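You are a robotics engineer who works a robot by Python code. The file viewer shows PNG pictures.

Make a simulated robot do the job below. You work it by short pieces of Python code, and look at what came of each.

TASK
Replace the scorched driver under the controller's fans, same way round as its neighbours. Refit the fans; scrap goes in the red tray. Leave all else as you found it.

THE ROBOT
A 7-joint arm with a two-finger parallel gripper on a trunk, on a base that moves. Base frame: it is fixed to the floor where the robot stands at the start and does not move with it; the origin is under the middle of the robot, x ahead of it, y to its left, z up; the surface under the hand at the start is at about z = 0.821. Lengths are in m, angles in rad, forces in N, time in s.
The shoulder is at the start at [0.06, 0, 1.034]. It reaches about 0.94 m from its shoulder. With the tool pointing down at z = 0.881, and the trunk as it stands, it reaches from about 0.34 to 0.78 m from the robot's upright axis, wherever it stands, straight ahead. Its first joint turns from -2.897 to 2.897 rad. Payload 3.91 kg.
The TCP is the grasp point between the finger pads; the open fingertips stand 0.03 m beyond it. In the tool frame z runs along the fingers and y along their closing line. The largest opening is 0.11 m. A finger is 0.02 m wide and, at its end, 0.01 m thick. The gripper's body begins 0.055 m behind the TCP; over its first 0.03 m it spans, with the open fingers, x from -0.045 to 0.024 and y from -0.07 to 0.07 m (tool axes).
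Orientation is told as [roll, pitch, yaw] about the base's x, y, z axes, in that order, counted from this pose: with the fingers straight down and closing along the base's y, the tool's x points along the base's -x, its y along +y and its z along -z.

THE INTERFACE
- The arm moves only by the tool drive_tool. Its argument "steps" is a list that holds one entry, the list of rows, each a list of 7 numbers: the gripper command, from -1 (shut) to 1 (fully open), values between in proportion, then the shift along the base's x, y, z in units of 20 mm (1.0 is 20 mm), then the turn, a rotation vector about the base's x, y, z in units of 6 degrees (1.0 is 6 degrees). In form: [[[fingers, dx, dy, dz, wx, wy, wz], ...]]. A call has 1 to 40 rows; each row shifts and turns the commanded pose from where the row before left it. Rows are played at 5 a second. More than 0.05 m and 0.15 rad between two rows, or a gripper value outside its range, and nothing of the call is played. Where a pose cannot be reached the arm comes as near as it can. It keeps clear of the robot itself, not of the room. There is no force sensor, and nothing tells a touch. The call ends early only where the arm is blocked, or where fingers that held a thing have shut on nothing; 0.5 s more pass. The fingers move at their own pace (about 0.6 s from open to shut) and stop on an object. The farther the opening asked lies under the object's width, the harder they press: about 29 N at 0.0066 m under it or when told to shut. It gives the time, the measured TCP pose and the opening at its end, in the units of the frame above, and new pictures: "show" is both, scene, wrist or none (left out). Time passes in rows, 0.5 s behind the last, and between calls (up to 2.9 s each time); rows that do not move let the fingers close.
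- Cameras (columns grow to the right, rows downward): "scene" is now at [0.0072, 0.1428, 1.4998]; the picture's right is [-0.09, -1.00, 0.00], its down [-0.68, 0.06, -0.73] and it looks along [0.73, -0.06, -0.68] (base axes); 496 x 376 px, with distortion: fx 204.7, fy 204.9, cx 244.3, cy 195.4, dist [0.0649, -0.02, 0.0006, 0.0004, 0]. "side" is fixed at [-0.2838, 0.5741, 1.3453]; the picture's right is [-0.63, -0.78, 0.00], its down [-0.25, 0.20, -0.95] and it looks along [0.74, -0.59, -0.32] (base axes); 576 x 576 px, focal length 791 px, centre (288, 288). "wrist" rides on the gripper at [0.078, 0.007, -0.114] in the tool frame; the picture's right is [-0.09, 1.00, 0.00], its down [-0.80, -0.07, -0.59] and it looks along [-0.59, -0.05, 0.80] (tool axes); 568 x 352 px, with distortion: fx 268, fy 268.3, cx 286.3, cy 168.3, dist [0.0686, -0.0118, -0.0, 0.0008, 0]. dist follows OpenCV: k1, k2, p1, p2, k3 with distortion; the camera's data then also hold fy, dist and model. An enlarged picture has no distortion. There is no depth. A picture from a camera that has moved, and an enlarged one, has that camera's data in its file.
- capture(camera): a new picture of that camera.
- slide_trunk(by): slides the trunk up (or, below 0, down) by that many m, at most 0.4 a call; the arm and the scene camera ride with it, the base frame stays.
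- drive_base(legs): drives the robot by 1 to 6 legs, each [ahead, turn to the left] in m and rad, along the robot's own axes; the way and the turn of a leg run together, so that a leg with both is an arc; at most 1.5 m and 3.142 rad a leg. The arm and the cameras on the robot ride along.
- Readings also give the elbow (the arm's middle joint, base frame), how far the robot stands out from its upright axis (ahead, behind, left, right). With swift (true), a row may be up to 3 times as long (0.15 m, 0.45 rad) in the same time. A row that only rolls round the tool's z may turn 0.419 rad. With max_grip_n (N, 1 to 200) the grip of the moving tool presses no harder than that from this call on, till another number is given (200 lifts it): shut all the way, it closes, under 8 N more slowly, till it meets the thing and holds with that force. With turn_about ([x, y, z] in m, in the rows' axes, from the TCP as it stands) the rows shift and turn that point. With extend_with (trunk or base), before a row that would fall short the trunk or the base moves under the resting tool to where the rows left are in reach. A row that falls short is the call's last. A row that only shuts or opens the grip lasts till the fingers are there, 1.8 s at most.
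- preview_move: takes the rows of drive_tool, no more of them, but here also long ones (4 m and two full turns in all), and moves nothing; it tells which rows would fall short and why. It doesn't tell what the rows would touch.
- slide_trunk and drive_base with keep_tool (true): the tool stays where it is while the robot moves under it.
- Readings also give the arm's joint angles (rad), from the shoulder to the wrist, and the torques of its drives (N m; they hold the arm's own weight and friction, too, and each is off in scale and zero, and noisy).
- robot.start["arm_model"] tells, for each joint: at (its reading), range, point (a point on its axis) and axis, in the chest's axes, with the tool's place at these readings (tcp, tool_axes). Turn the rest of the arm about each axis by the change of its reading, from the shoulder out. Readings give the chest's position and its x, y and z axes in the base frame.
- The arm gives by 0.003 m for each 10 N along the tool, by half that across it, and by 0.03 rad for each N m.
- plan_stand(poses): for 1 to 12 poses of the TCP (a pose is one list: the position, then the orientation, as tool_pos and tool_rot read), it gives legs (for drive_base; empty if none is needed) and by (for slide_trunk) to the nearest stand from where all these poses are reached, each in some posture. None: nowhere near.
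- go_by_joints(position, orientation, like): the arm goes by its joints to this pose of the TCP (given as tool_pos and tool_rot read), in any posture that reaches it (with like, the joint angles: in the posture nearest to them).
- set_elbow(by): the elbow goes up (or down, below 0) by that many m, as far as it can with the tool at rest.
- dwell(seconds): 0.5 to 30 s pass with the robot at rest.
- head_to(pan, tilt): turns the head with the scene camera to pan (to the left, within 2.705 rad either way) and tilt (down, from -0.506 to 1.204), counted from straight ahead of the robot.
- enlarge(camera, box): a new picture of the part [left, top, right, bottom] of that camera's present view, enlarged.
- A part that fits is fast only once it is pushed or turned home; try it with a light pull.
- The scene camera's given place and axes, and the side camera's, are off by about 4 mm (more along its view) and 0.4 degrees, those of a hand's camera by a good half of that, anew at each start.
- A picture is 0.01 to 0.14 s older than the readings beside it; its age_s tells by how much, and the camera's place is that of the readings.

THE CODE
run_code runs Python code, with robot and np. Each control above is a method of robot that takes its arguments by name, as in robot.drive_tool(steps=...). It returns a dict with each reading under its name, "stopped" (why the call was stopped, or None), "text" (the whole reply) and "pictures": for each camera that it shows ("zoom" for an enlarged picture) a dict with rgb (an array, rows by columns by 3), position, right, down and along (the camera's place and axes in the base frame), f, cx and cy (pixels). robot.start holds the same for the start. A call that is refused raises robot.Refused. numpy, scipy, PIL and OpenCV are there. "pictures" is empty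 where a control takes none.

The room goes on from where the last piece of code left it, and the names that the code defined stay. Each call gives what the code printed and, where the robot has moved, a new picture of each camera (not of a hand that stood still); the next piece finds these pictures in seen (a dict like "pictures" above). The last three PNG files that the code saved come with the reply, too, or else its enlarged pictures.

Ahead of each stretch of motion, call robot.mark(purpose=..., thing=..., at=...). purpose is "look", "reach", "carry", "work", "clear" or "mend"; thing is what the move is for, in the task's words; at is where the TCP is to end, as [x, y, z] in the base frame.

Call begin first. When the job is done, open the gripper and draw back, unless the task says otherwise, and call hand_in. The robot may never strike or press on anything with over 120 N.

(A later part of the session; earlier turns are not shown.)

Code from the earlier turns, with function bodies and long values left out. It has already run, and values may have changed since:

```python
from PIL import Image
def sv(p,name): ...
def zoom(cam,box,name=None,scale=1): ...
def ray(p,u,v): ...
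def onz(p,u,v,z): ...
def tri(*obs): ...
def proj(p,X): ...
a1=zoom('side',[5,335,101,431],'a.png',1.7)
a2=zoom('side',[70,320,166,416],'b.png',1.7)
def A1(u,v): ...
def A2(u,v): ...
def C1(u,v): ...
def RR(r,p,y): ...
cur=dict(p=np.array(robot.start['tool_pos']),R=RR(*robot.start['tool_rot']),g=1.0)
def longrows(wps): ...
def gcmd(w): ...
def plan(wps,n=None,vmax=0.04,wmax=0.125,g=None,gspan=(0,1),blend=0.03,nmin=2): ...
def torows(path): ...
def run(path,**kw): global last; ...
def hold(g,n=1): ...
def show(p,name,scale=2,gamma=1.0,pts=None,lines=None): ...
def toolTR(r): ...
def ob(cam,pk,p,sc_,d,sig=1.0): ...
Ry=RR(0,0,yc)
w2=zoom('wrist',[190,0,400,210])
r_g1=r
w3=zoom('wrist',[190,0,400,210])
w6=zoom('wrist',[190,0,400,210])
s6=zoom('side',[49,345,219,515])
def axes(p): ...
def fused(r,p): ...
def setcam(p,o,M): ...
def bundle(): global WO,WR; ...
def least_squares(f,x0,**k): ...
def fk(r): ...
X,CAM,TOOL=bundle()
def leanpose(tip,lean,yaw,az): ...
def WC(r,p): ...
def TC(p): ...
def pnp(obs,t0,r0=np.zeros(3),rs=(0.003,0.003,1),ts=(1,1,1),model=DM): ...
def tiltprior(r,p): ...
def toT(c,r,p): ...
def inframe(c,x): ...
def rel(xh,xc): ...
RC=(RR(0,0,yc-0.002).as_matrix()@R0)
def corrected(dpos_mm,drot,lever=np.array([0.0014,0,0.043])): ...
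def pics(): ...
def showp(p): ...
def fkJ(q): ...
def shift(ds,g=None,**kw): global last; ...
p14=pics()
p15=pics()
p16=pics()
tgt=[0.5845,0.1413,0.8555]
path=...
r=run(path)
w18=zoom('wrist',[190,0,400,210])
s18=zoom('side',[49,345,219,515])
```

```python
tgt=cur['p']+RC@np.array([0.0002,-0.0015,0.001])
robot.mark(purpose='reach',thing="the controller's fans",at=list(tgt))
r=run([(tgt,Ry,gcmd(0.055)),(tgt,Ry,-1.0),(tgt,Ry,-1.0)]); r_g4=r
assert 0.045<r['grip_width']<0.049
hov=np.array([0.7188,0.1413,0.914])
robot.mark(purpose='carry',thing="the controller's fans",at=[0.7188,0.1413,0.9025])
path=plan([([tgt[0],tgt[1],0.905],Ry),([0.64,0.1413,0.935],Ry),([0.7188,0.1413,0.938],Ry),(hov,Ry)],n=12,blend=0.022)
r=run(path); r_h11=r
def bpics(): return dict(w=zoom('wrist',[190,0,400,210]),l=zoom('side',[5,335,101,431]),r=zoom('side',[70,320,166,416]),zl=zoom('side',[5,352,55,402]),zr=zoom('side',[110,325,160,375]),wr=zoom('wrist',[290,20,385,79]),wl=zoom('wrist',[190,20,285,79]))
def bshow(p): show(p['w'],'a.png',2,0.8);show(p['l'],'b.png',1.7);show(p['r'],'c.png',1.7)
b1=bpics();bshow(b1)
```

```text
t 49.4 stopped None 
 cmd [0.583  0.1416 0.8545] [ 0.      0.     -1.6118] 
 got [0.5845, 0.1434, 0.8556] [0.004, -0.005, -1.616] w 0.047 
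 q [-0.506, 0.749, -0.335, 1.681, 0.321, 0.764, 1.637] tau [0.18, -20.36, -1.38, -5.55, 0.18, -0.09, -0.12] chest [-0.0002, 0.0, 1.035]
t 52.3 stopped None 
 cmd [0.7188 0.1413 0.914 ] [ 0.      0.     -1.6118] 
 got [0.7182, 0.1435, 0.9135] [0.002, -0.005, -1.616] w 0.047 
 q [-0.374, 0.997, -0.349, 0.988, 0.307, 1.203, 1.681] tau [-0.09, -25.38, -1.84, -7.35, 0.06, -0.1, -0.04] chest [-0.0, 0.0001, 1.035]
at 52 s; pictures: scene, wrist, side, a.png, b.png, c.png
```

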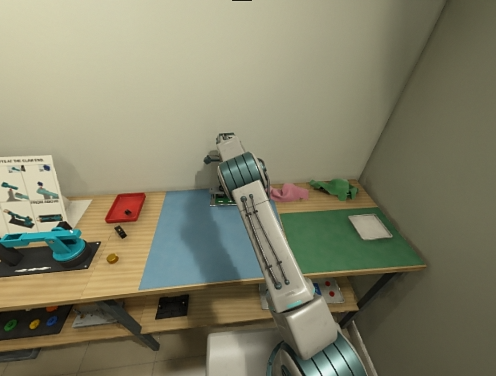

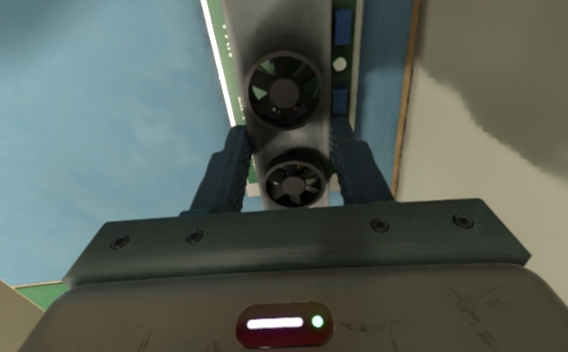

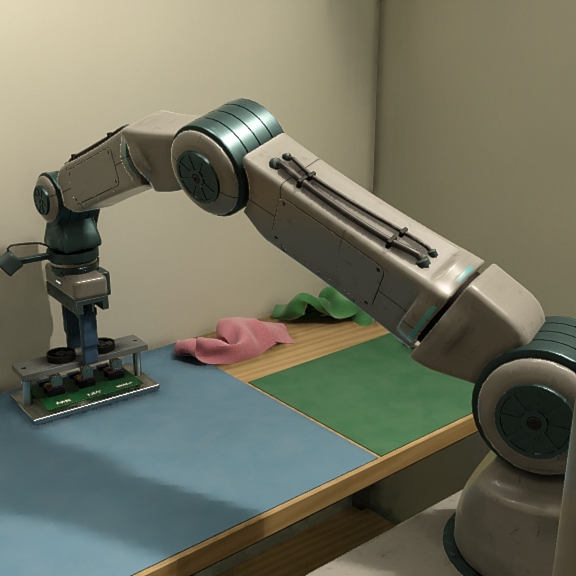

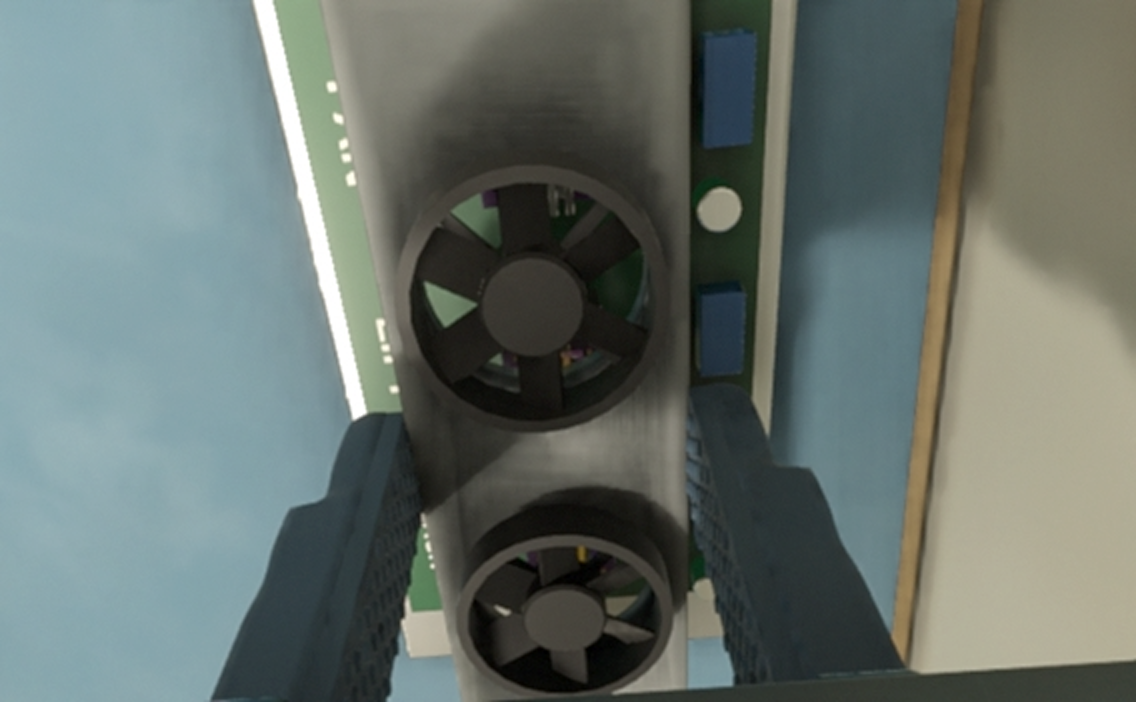

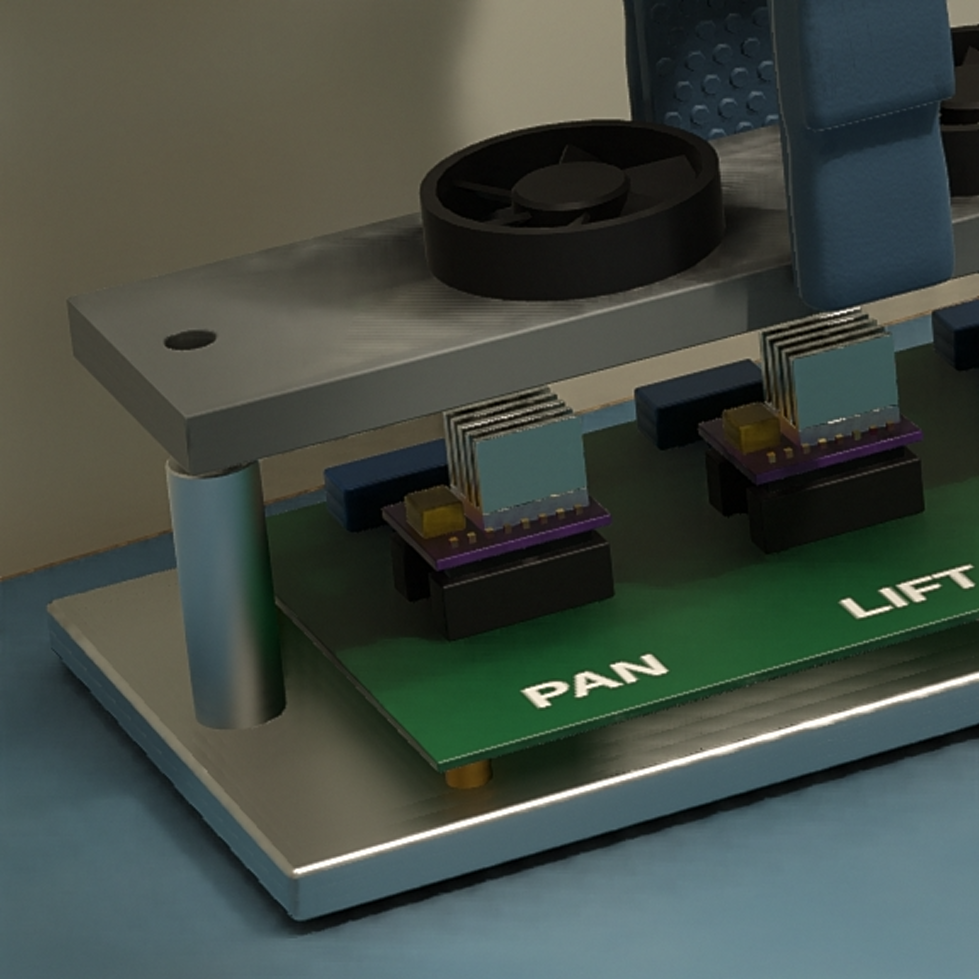

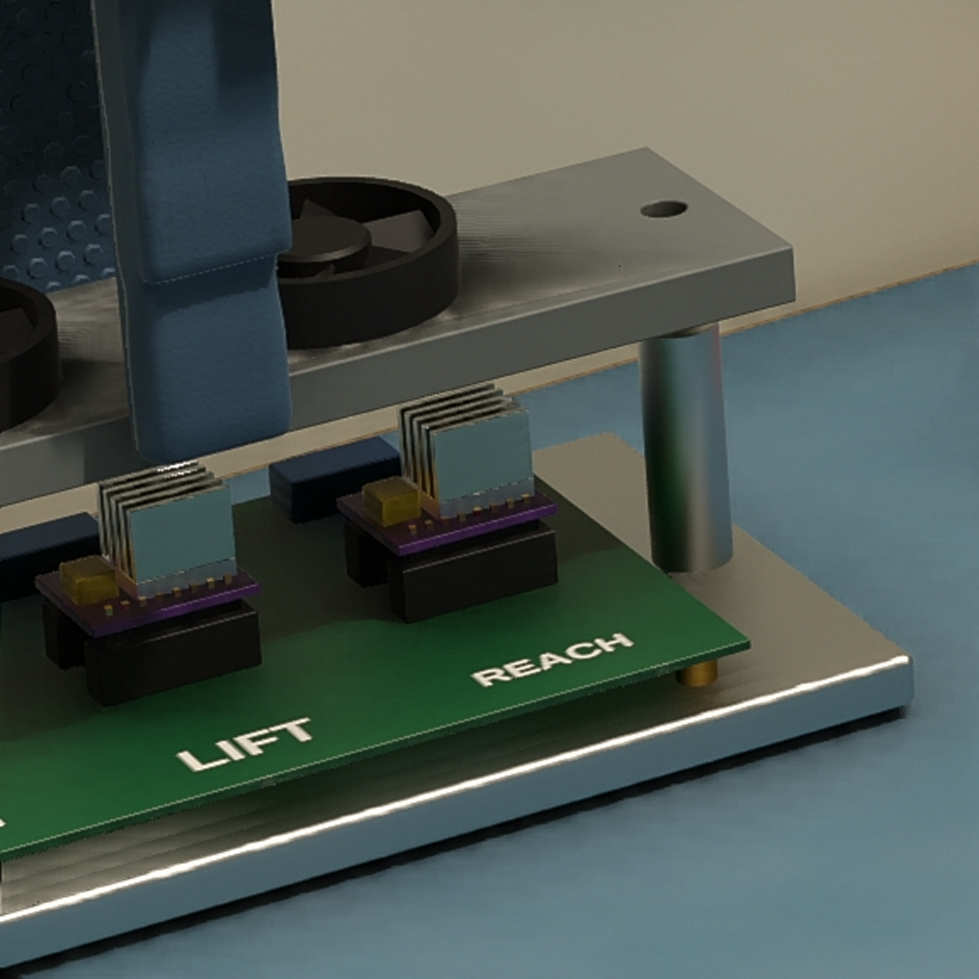

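```python
from scipy.ndimage import map_coordinates, gaussian_filter1d
ux=(X['holeL']-X['holeR']);ux[2]=0;ux/=np.linalg.norm(ux);uy=np.array([ux[1],-ux[0],0]);C0=(X['holeL']+X['holeR'])/2
def edge(c,z,y0_,xs_,half=0.003,sign=0):
    g=c['rgb'].astype(float)[:,:,0];ys=np.linspace(y0_-half,y0_+half,121);out=[]
    for x_ in xs_:
        prof=0
        for dx in np.linspace(-0.002,0.002,9):
            Pp=C0+ux*(x_+dx)+np.outer(ys,uy);Pp[:,2]=z;uv=proj(c,Pp)-0.5
            prof=prof+map_coordinates(g,[uv[:,1],uv[:,0]],order=1)
        d=gaussian_filter1d(prof,3,order=1);d=np.abs(d) if sign==0 else d*sign
        out.append(ys[np.argmax(d)]*1e3)
    return np.array(out)
def lateral(c,zbar):
    xs_=np.array([0.06,0.055,0.05,0.008,-0.015,-0.045,-0.05])
    bb=edge(c,zbar,0.0239,xs_,sign=-1);xp=np.array([0.065,0.05,0.03,0.01,0.0,-0.01]);pb=edge(c,0.8383,0.0438,xp,sign=1)
    xf=np.array([0.065,0.05,0.03,0.0,-0.015]);pf=edge(c,0.8383,-0.044,xf,sign=-1)
    xbf=np.array([0.062,0.056,0.05,-0.04,-0.048]);bf=edge(c,zbar,-0.0239,xbf)
    f=lambda a,b:np.polyfit(a*1e3,b,1)
    print('bar back',bb,f(xs_,bb),'\nbar front',bf,f(xbf,bf),'\npcb back',pb,f(xp,pb),'\npcb front',pf,f(xf,pf))
    return f(xs_,bb)-f(xp,pb)
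zb=X['holeL'][2]
l0=lateral(CAM('wrist',w2,'h2'),zb);l1=lateral(WC(r_g1,w3),zb);l2=lateral(WC(r_h11,b1['w']),zb+0.009)
print(l0,l1,l2)
def sidefit(p,ref,obs,refobs,names,lat):
    c=CAM('side',p);out=[]
    for n,o,ro in zip(names,obs,refobs):
        P0=onz(c,ro[0]/1.7,ro[1]/1.7,X[n][2]);oo,d=ray(c,o[0]/1.7,o[1]/1.7)
        t=((P0-oo)@uy+lat/1e3)/(d@uy);D=oo+t*d-P0;out.append([D@ux,D@uy,D[2]])
    return np.array(out)*1e3
refL=[(205,398),(203,478),(82,357),(207,534)];refR=[(672,264),(802,303),(654,201),(803,355)]
nL=['holeL','barFL','barBL','barFLb'];nR=['holeR','barFR','barBR','barFRb']
dl=l2-l0
print(sidefit(b1['l'],a1,[(190,340),(187,419),(67,299),(192,475)],refL,nL,np.polyval(dl,84)))
print(sidefit(b1['r'],a2,[(664,209),(793,247),(646,147),(795,300)],refR,nR,np.polyval(dl,-84)-0.35))
```

```text
bar back [23.95 24.   23.95 23.95 24.15 23.55 23.6 ] [ 0.003  23.8518] 
bar front [-24.15 -24.1  -24.1  -23.95 -23.95] [ -0.0017 -24.0232] 
pcb back [40.8  43.8  43.8  43.85 43.9  43.95] [-0.0303 44.0813] 
pcb front [-44.15 -44.15 -44.05 -44.   -43.25] [ -0.009 -43.685]
bar back [23.85 23.85 23.85 23.6  23.7  23.35 23.35] [ 0.0045 23.6094] 
bar front [-23.8  -26.   -24.05 -22.   -23.85] [ -0.016  -23.6834] 
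pcb back [40.8  43.6  43.6  43.6  43.65 43.7 ] [-0.0275 43.8237] 
pcb front [-44.15 -44.1  -43.95 -43.9  -46.25] [  0.0183 -44.9446]
bar back [23.45 23.35 23.4  23.   23.4  23.   22.95] [ 0.0036 23.1886] 
bar front [-25.9  -25.9  -25.9  -22.35 -24.65] [ -0.023  -24.5715] 
pcb back [40.8  44.35 44.35 44.3  44.3  44.35] [-0.0331 44.5417] 
pcb front [-43.35 -43.35 -43.3  -43.3  -45.65] [  0.0209 -44.3321]
[  0.0332 -20.2295] [  0.032  -20.2143] [  0.0368 -21.3531]
[[ 1.352  -0.8278  9.2673]
 [ 1.4366 -0.8278  9.2966]
 [ 1.3021 -0.8278  9.3284]
 [ 1.309  -0.8278  9.3191]]
[[ 1.5226 -1.7695  9.7181]
 [ 1.7546 -1.7695  9.8612]
 [ 1.5368 -1.7695  9.6852]
 [ 1.6061 -1.7695  9.7259]]
at 52 s; pictures: none, as the robot has not moved
```

```python
robot.mark(purpose='carry',thing="the controller's fans",at=list(cur['p']+RC@np.array([-0.0015,0.0011,0.0007])))
r_h12=shift([[-0.8,0.6,0.3],[-0.7,0.5,0.4]])
b2=bpics();bshow(b2)
def lateral(c,zbar):
    xs_=np.array([0.06,0.055,0.05,0.045,-0.045,-0.05]);bb=edge(c,zbar,0.0239,xs_,sign=-1)
    xp=np.array([0.055,0.05,0.04,0.03,0.01,0.0,-0.01]);pb=edge(c,0.8383,0.0438,xp,sign=1)
    xf=np.array([0.055,0.05,0.03,0.015,0.0]);pf=edge(c,0.8383,-0.044,xf,sign=-1)
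    f=lambda a,b:np.polyfit(a*1e3,b,1)
    print('bar back',bb,f(xs_,bb),'\npcb back',pb,f(xp,pb),'\npcb front',pf,f(xf,pf))
    return f(xs_,bb)-0.75*f(xp,pb)-0.25*f(xf,pf)
l0=lateral(CAM('wrist',w2,'h2'),zb);l2=lateral(WC(r_h12,b2['w']),zb+0.0087);print(l2-l0)
```

```text
t 52.9 stopped None 
 cmd [0.7198 0.1398 0.9133] [ 0.      0.     -1.6118] 
 got [0.7188, 0.1421, 0.9127] [0.004, -0.005, -1.616] w 0.047 
 q [-0.37, 1.0, -0.349, 0.981, 0.307, 1.204, 1.679] tau [0.48, -24.9, -1.79, -7.6, 0.03, 0.08, -0.07]
bar back [23.95 24.   23.95 23.95 23.55 23.6 ] [ 0.0038 23.7598] 
pcb back [43.8  43.8  43.85 43.8  43.85 43.9  43.95] [-0.002  43.9003] 
pcb front [-44.15 -44.15 -44.05 -44.   -44.  ] [ -0.0031 -43.9758]
bar back [24.35 24.35 24.35 24.35 23.9  23.9 ] [ 0.0045 24.1146] 
pcb back [44.15 44.15 44.1  44.1  44.05 44.05 44.  ] [ 0.0021 44.0321] 
pcb front [-43.4 -43.4 -43.4 -43.4 -43.4] [ -0.  -43.4]
[-0.0033  0.112 ]
at 53 s; pictures: scene, wrist, side, a.png, b.png, c.png
```

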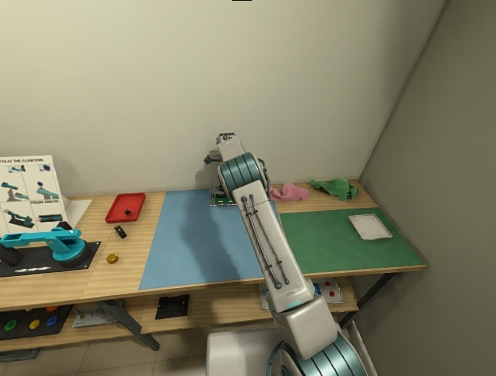

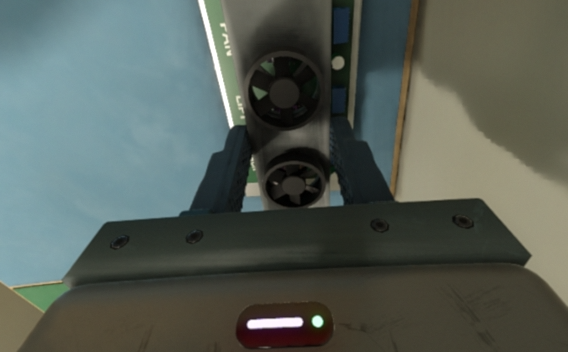

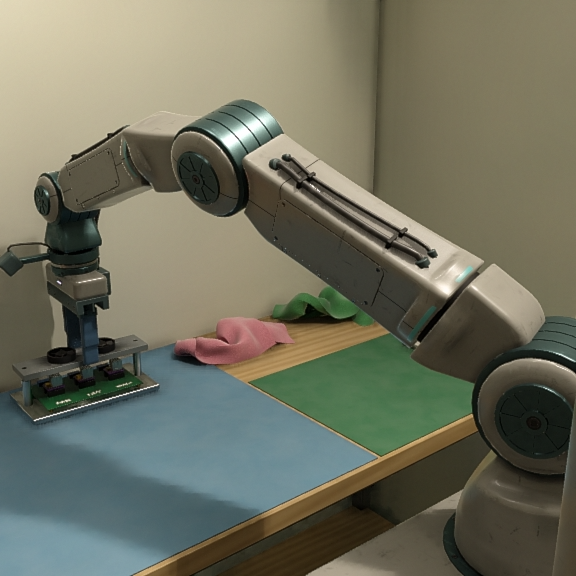

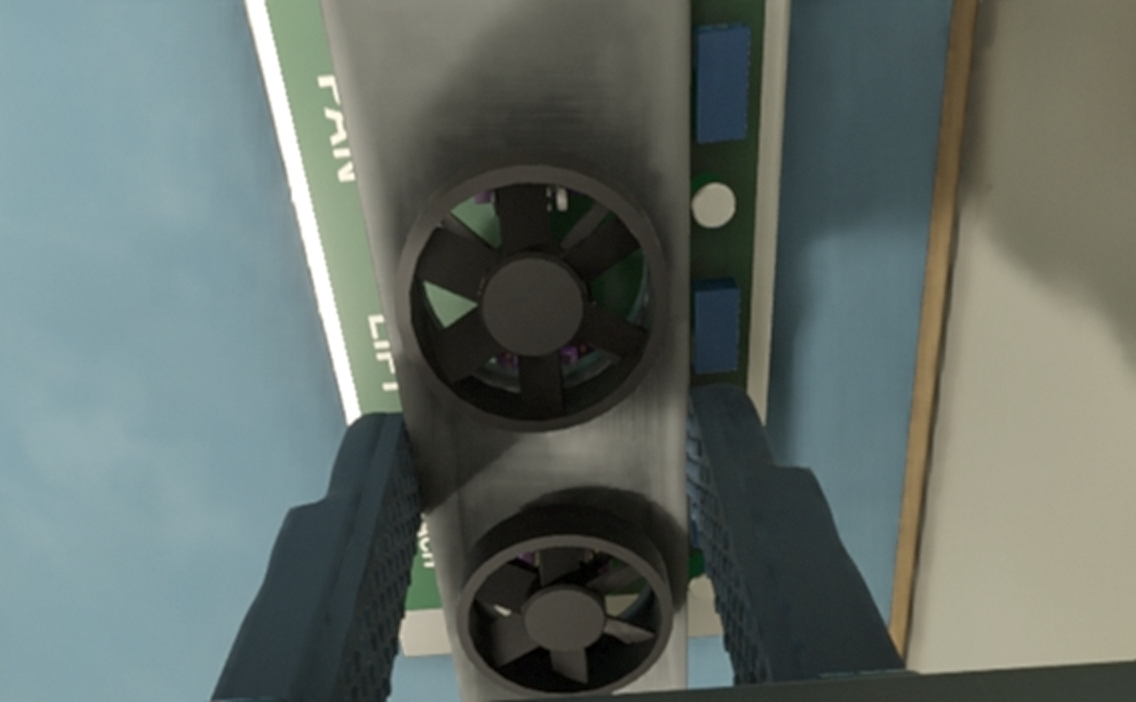

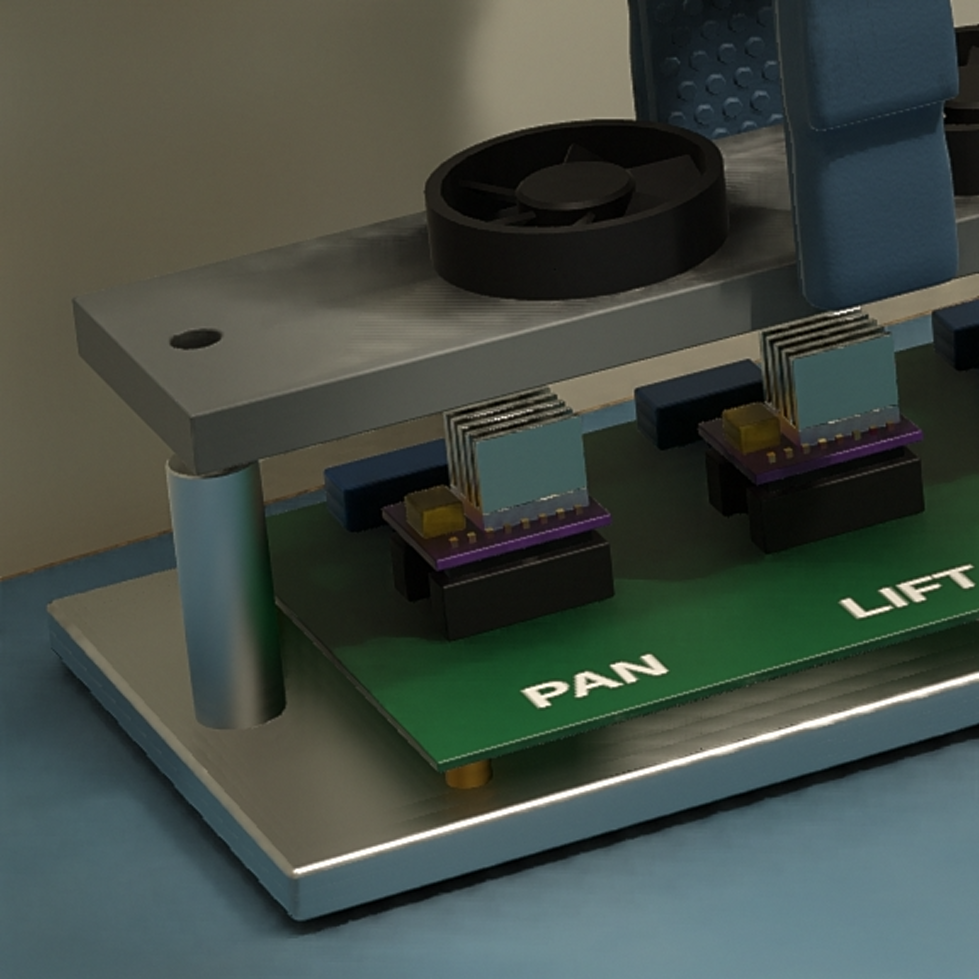

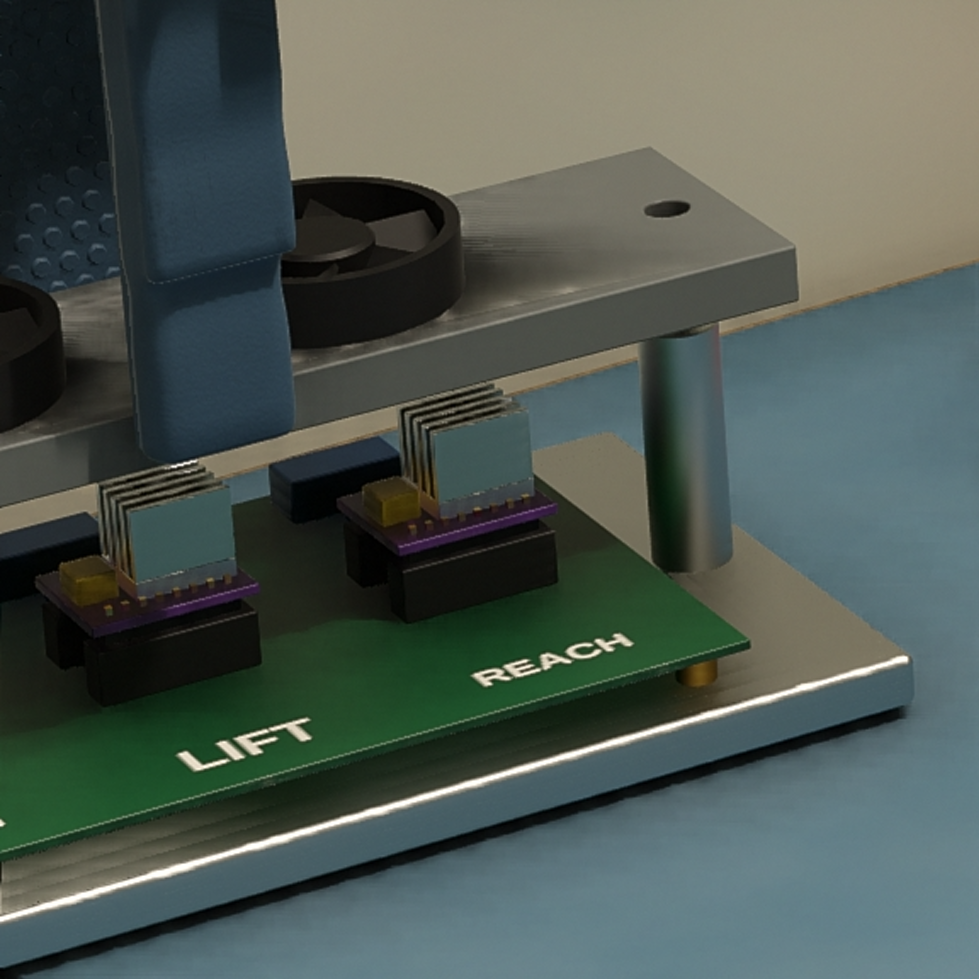

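```python
print(sidefit(b2['l'],a1,[(196,339),(192,417),(73,298),(197,473)],refL,nL,-0.1).mean(0),sidefit(b2['r'],a2,[(667,209),(796,247),(650,147),(798,300)],refR,nR,0.0).mean(0))
robot.mark(purpose='carry',thing="the controller's fans",at=list(cur['p']-[0,0,0.0086]))
r_j1=shift([[0,-0.05,1.5],[0,0,2.0],[0,0,2.5]])
b3=bpics();bshow(b3)
```

```text
[ 0.3914 -0.1     8.9897] [0.2503 0.     8.8202]
t 53.9 stopped None 
 cmd [0.7198 0.1398 0.9073] [ 0.      0.     -1.6118] 
 got [0.7189, 0.1413, 0.9066] [-0.001, -0.007, -1.618] w 0.047 
 q [-0.37, 1.007, -0.347, 0.984, 0.309, 1.196, 1.679] tau [0.15, -25.5, -1.8, -7.25, 0.01, -0.14, -0.13]
at 54 s; pictures: scene, wrist, side, a.png, b.png, c.png
```

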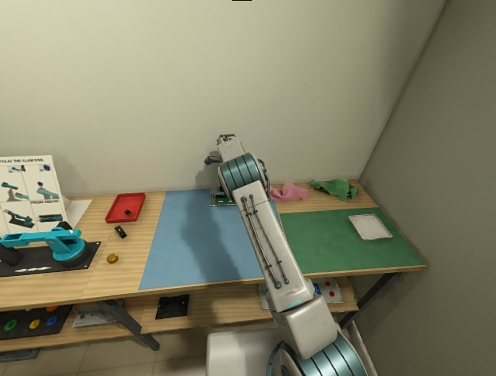

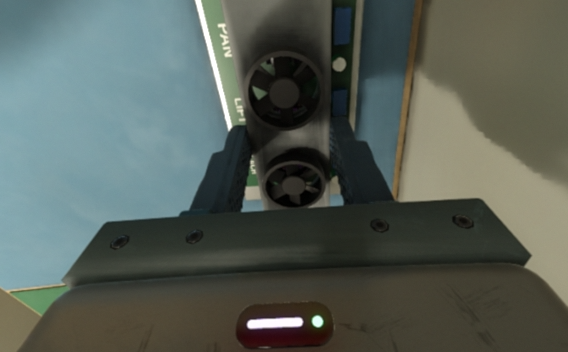

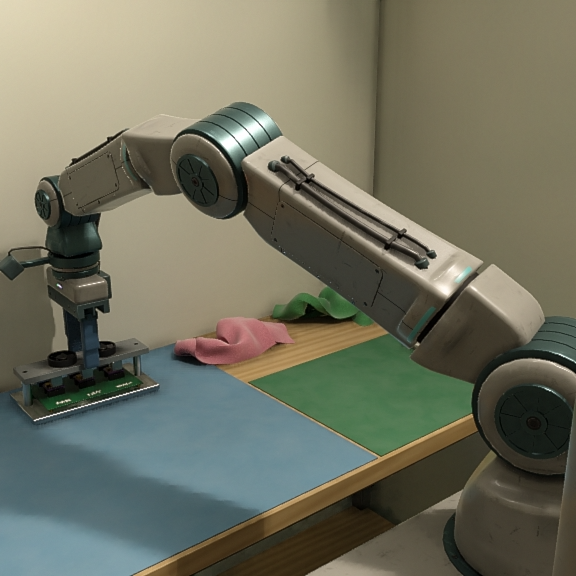

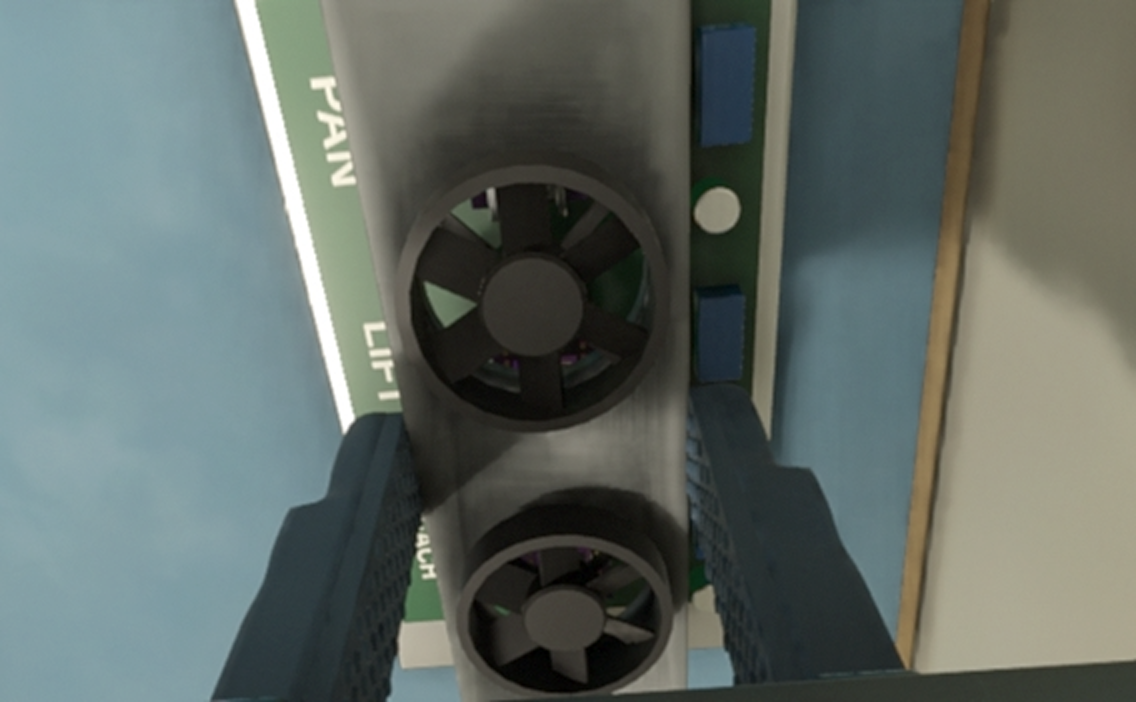

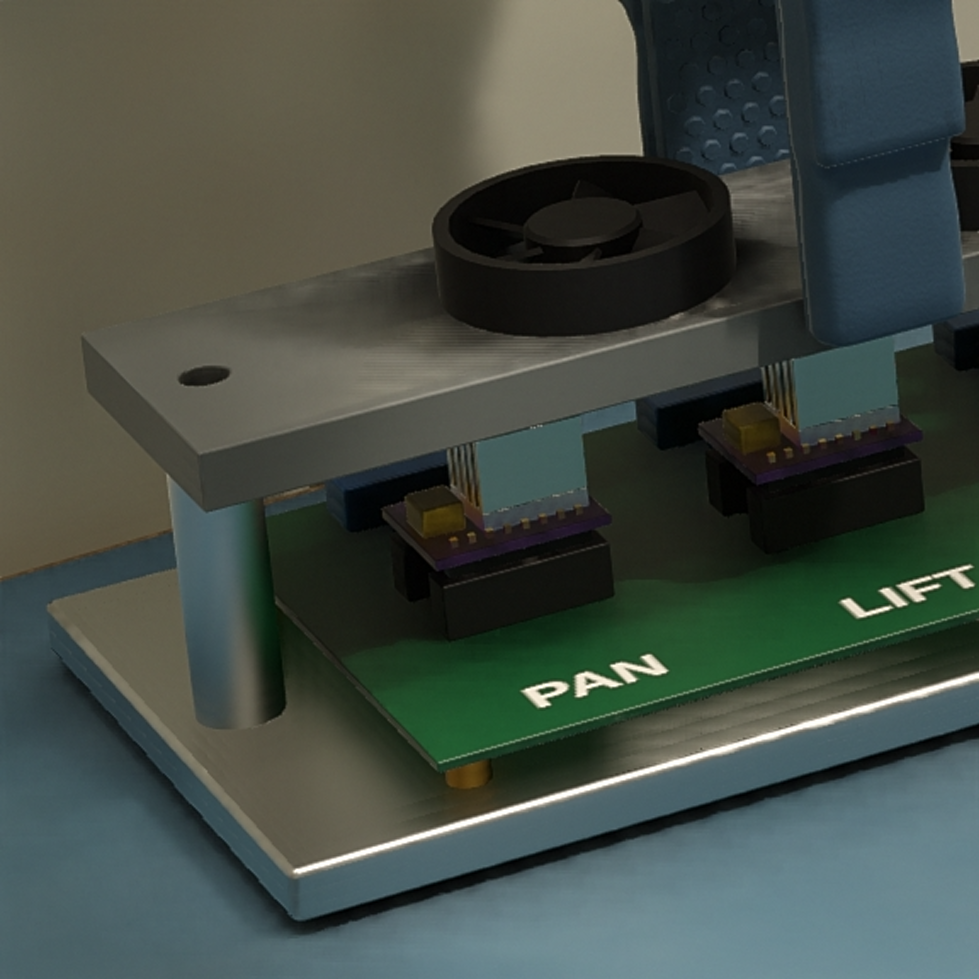

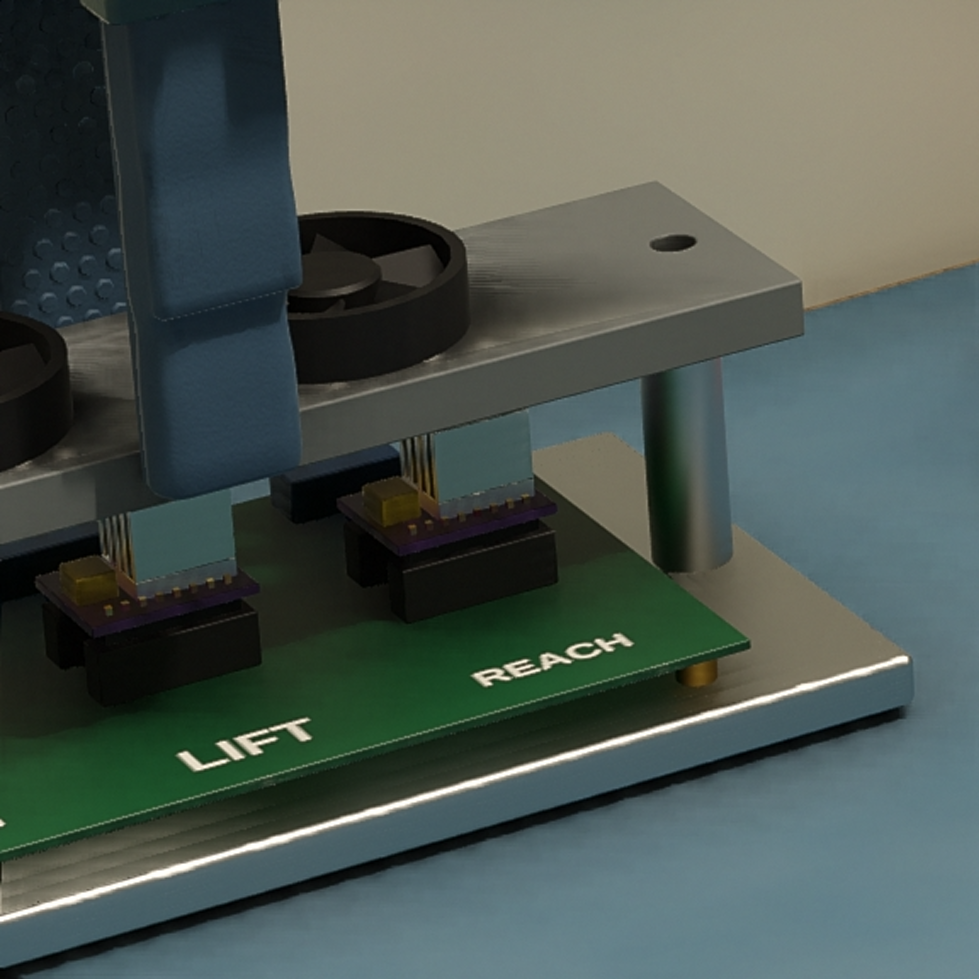

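```python
z_seat=cur['p'][2]-0.0034
robot.mark(purpose='work',thing="the controller's fans",at=[cur['p'][0],cur['p'][1],z_seat])
r_j2=shift([[0,-0.2,2.5],[0,-0.2,2.5],[0,-0.1,2.2],[0,-0.1,2.0]])
b4=bpics();bshow(b4)
```

```text
t 54.9 stopped None 
 cmd [0.7192 0.1398 0.8981] [ 0.      0.     -1.6118] 
 got [0.7198, 0.1419, 0.9034] [0.003, -0.001, -1.614] w 0.047 
 q [-0.367, 1.009, -0.344, 0.991, 0.312, 1.183, 1.674] tau [1.51, -18.51, -1.38, -4.33, -0.18, -0.13, -0.3]
at 55 s; pictures: scene, wrist, side, a.png, b.png, c.png
```

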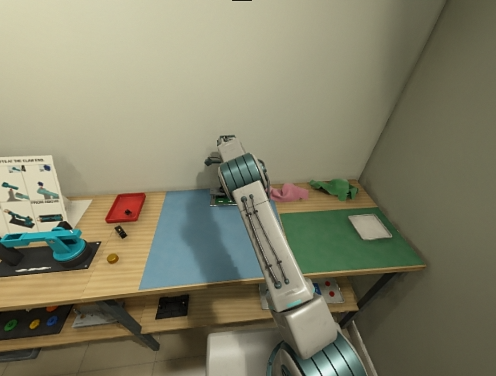

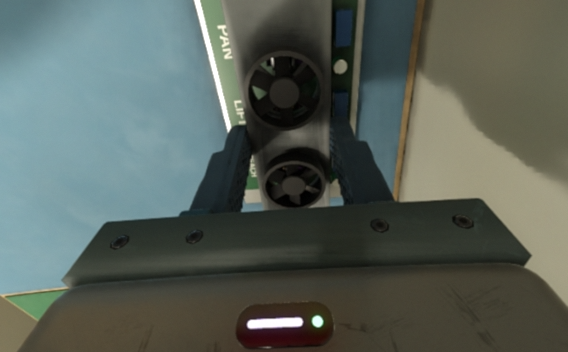

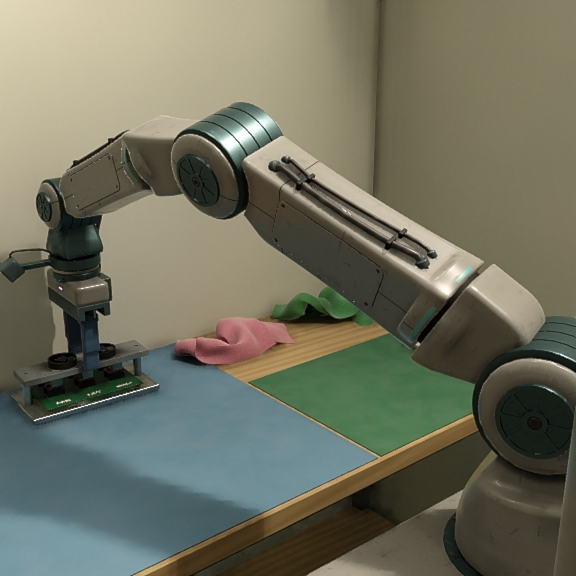

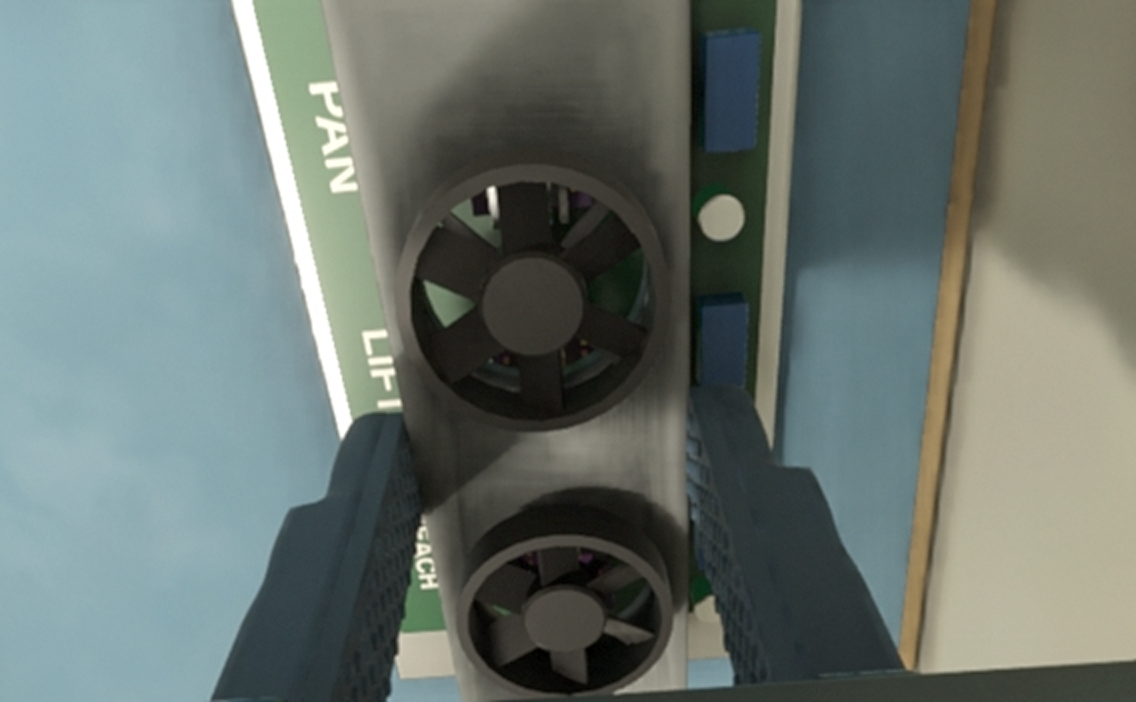

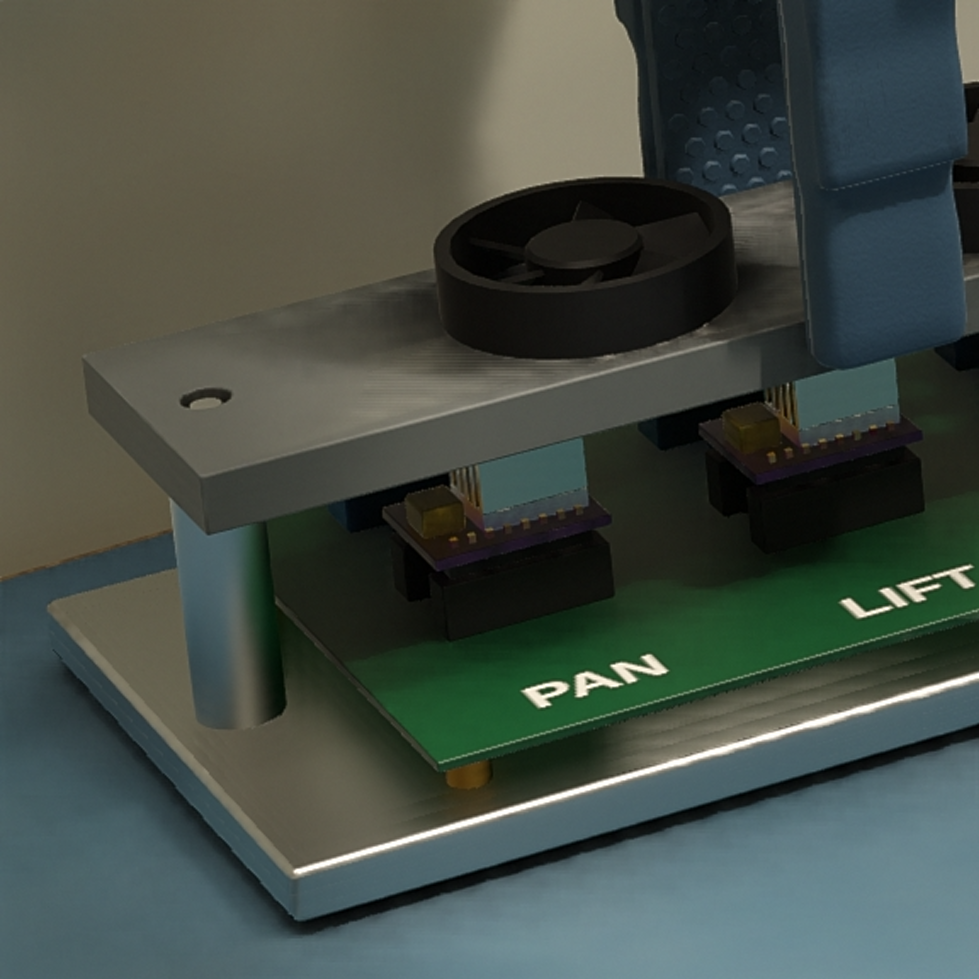

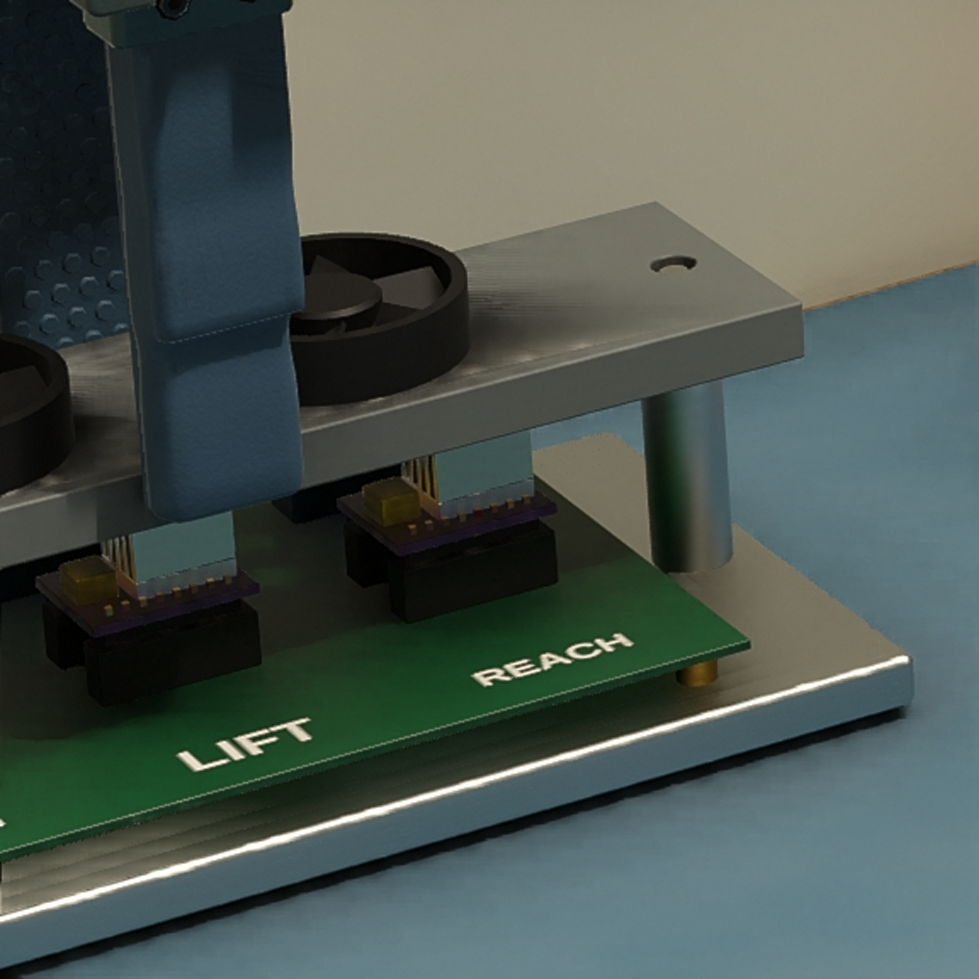

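```python
robot.mark(purpose='work',thing="the controller's fans (light pull check)",at=[cur['p'][0],cur['p'][1],0.904])
r_j3=shift([[0.4,0.1,-4.5],[0.3,0.1,-2.5]])
b5=bpics();bshow(b5)
```

```text
t 55.5 stopped None 
 cmd [0.7194 0.1405 0.9051] [ 0.      0.     -1.6118] 
 got [0.7198, 0.1418, 0.9034] [0.003, -0.001, -1.614] w 0.047 
 q [-0.368, 1.004, -0.344, 0.998, 0.312, 1.182, 1.672] tau [1.2, -27.98, -3.35, -8.14, -0.52, 0.05, -0.27]
at 56 s; pictures: scene, wrist, side, a.png, b.png, c.png
```

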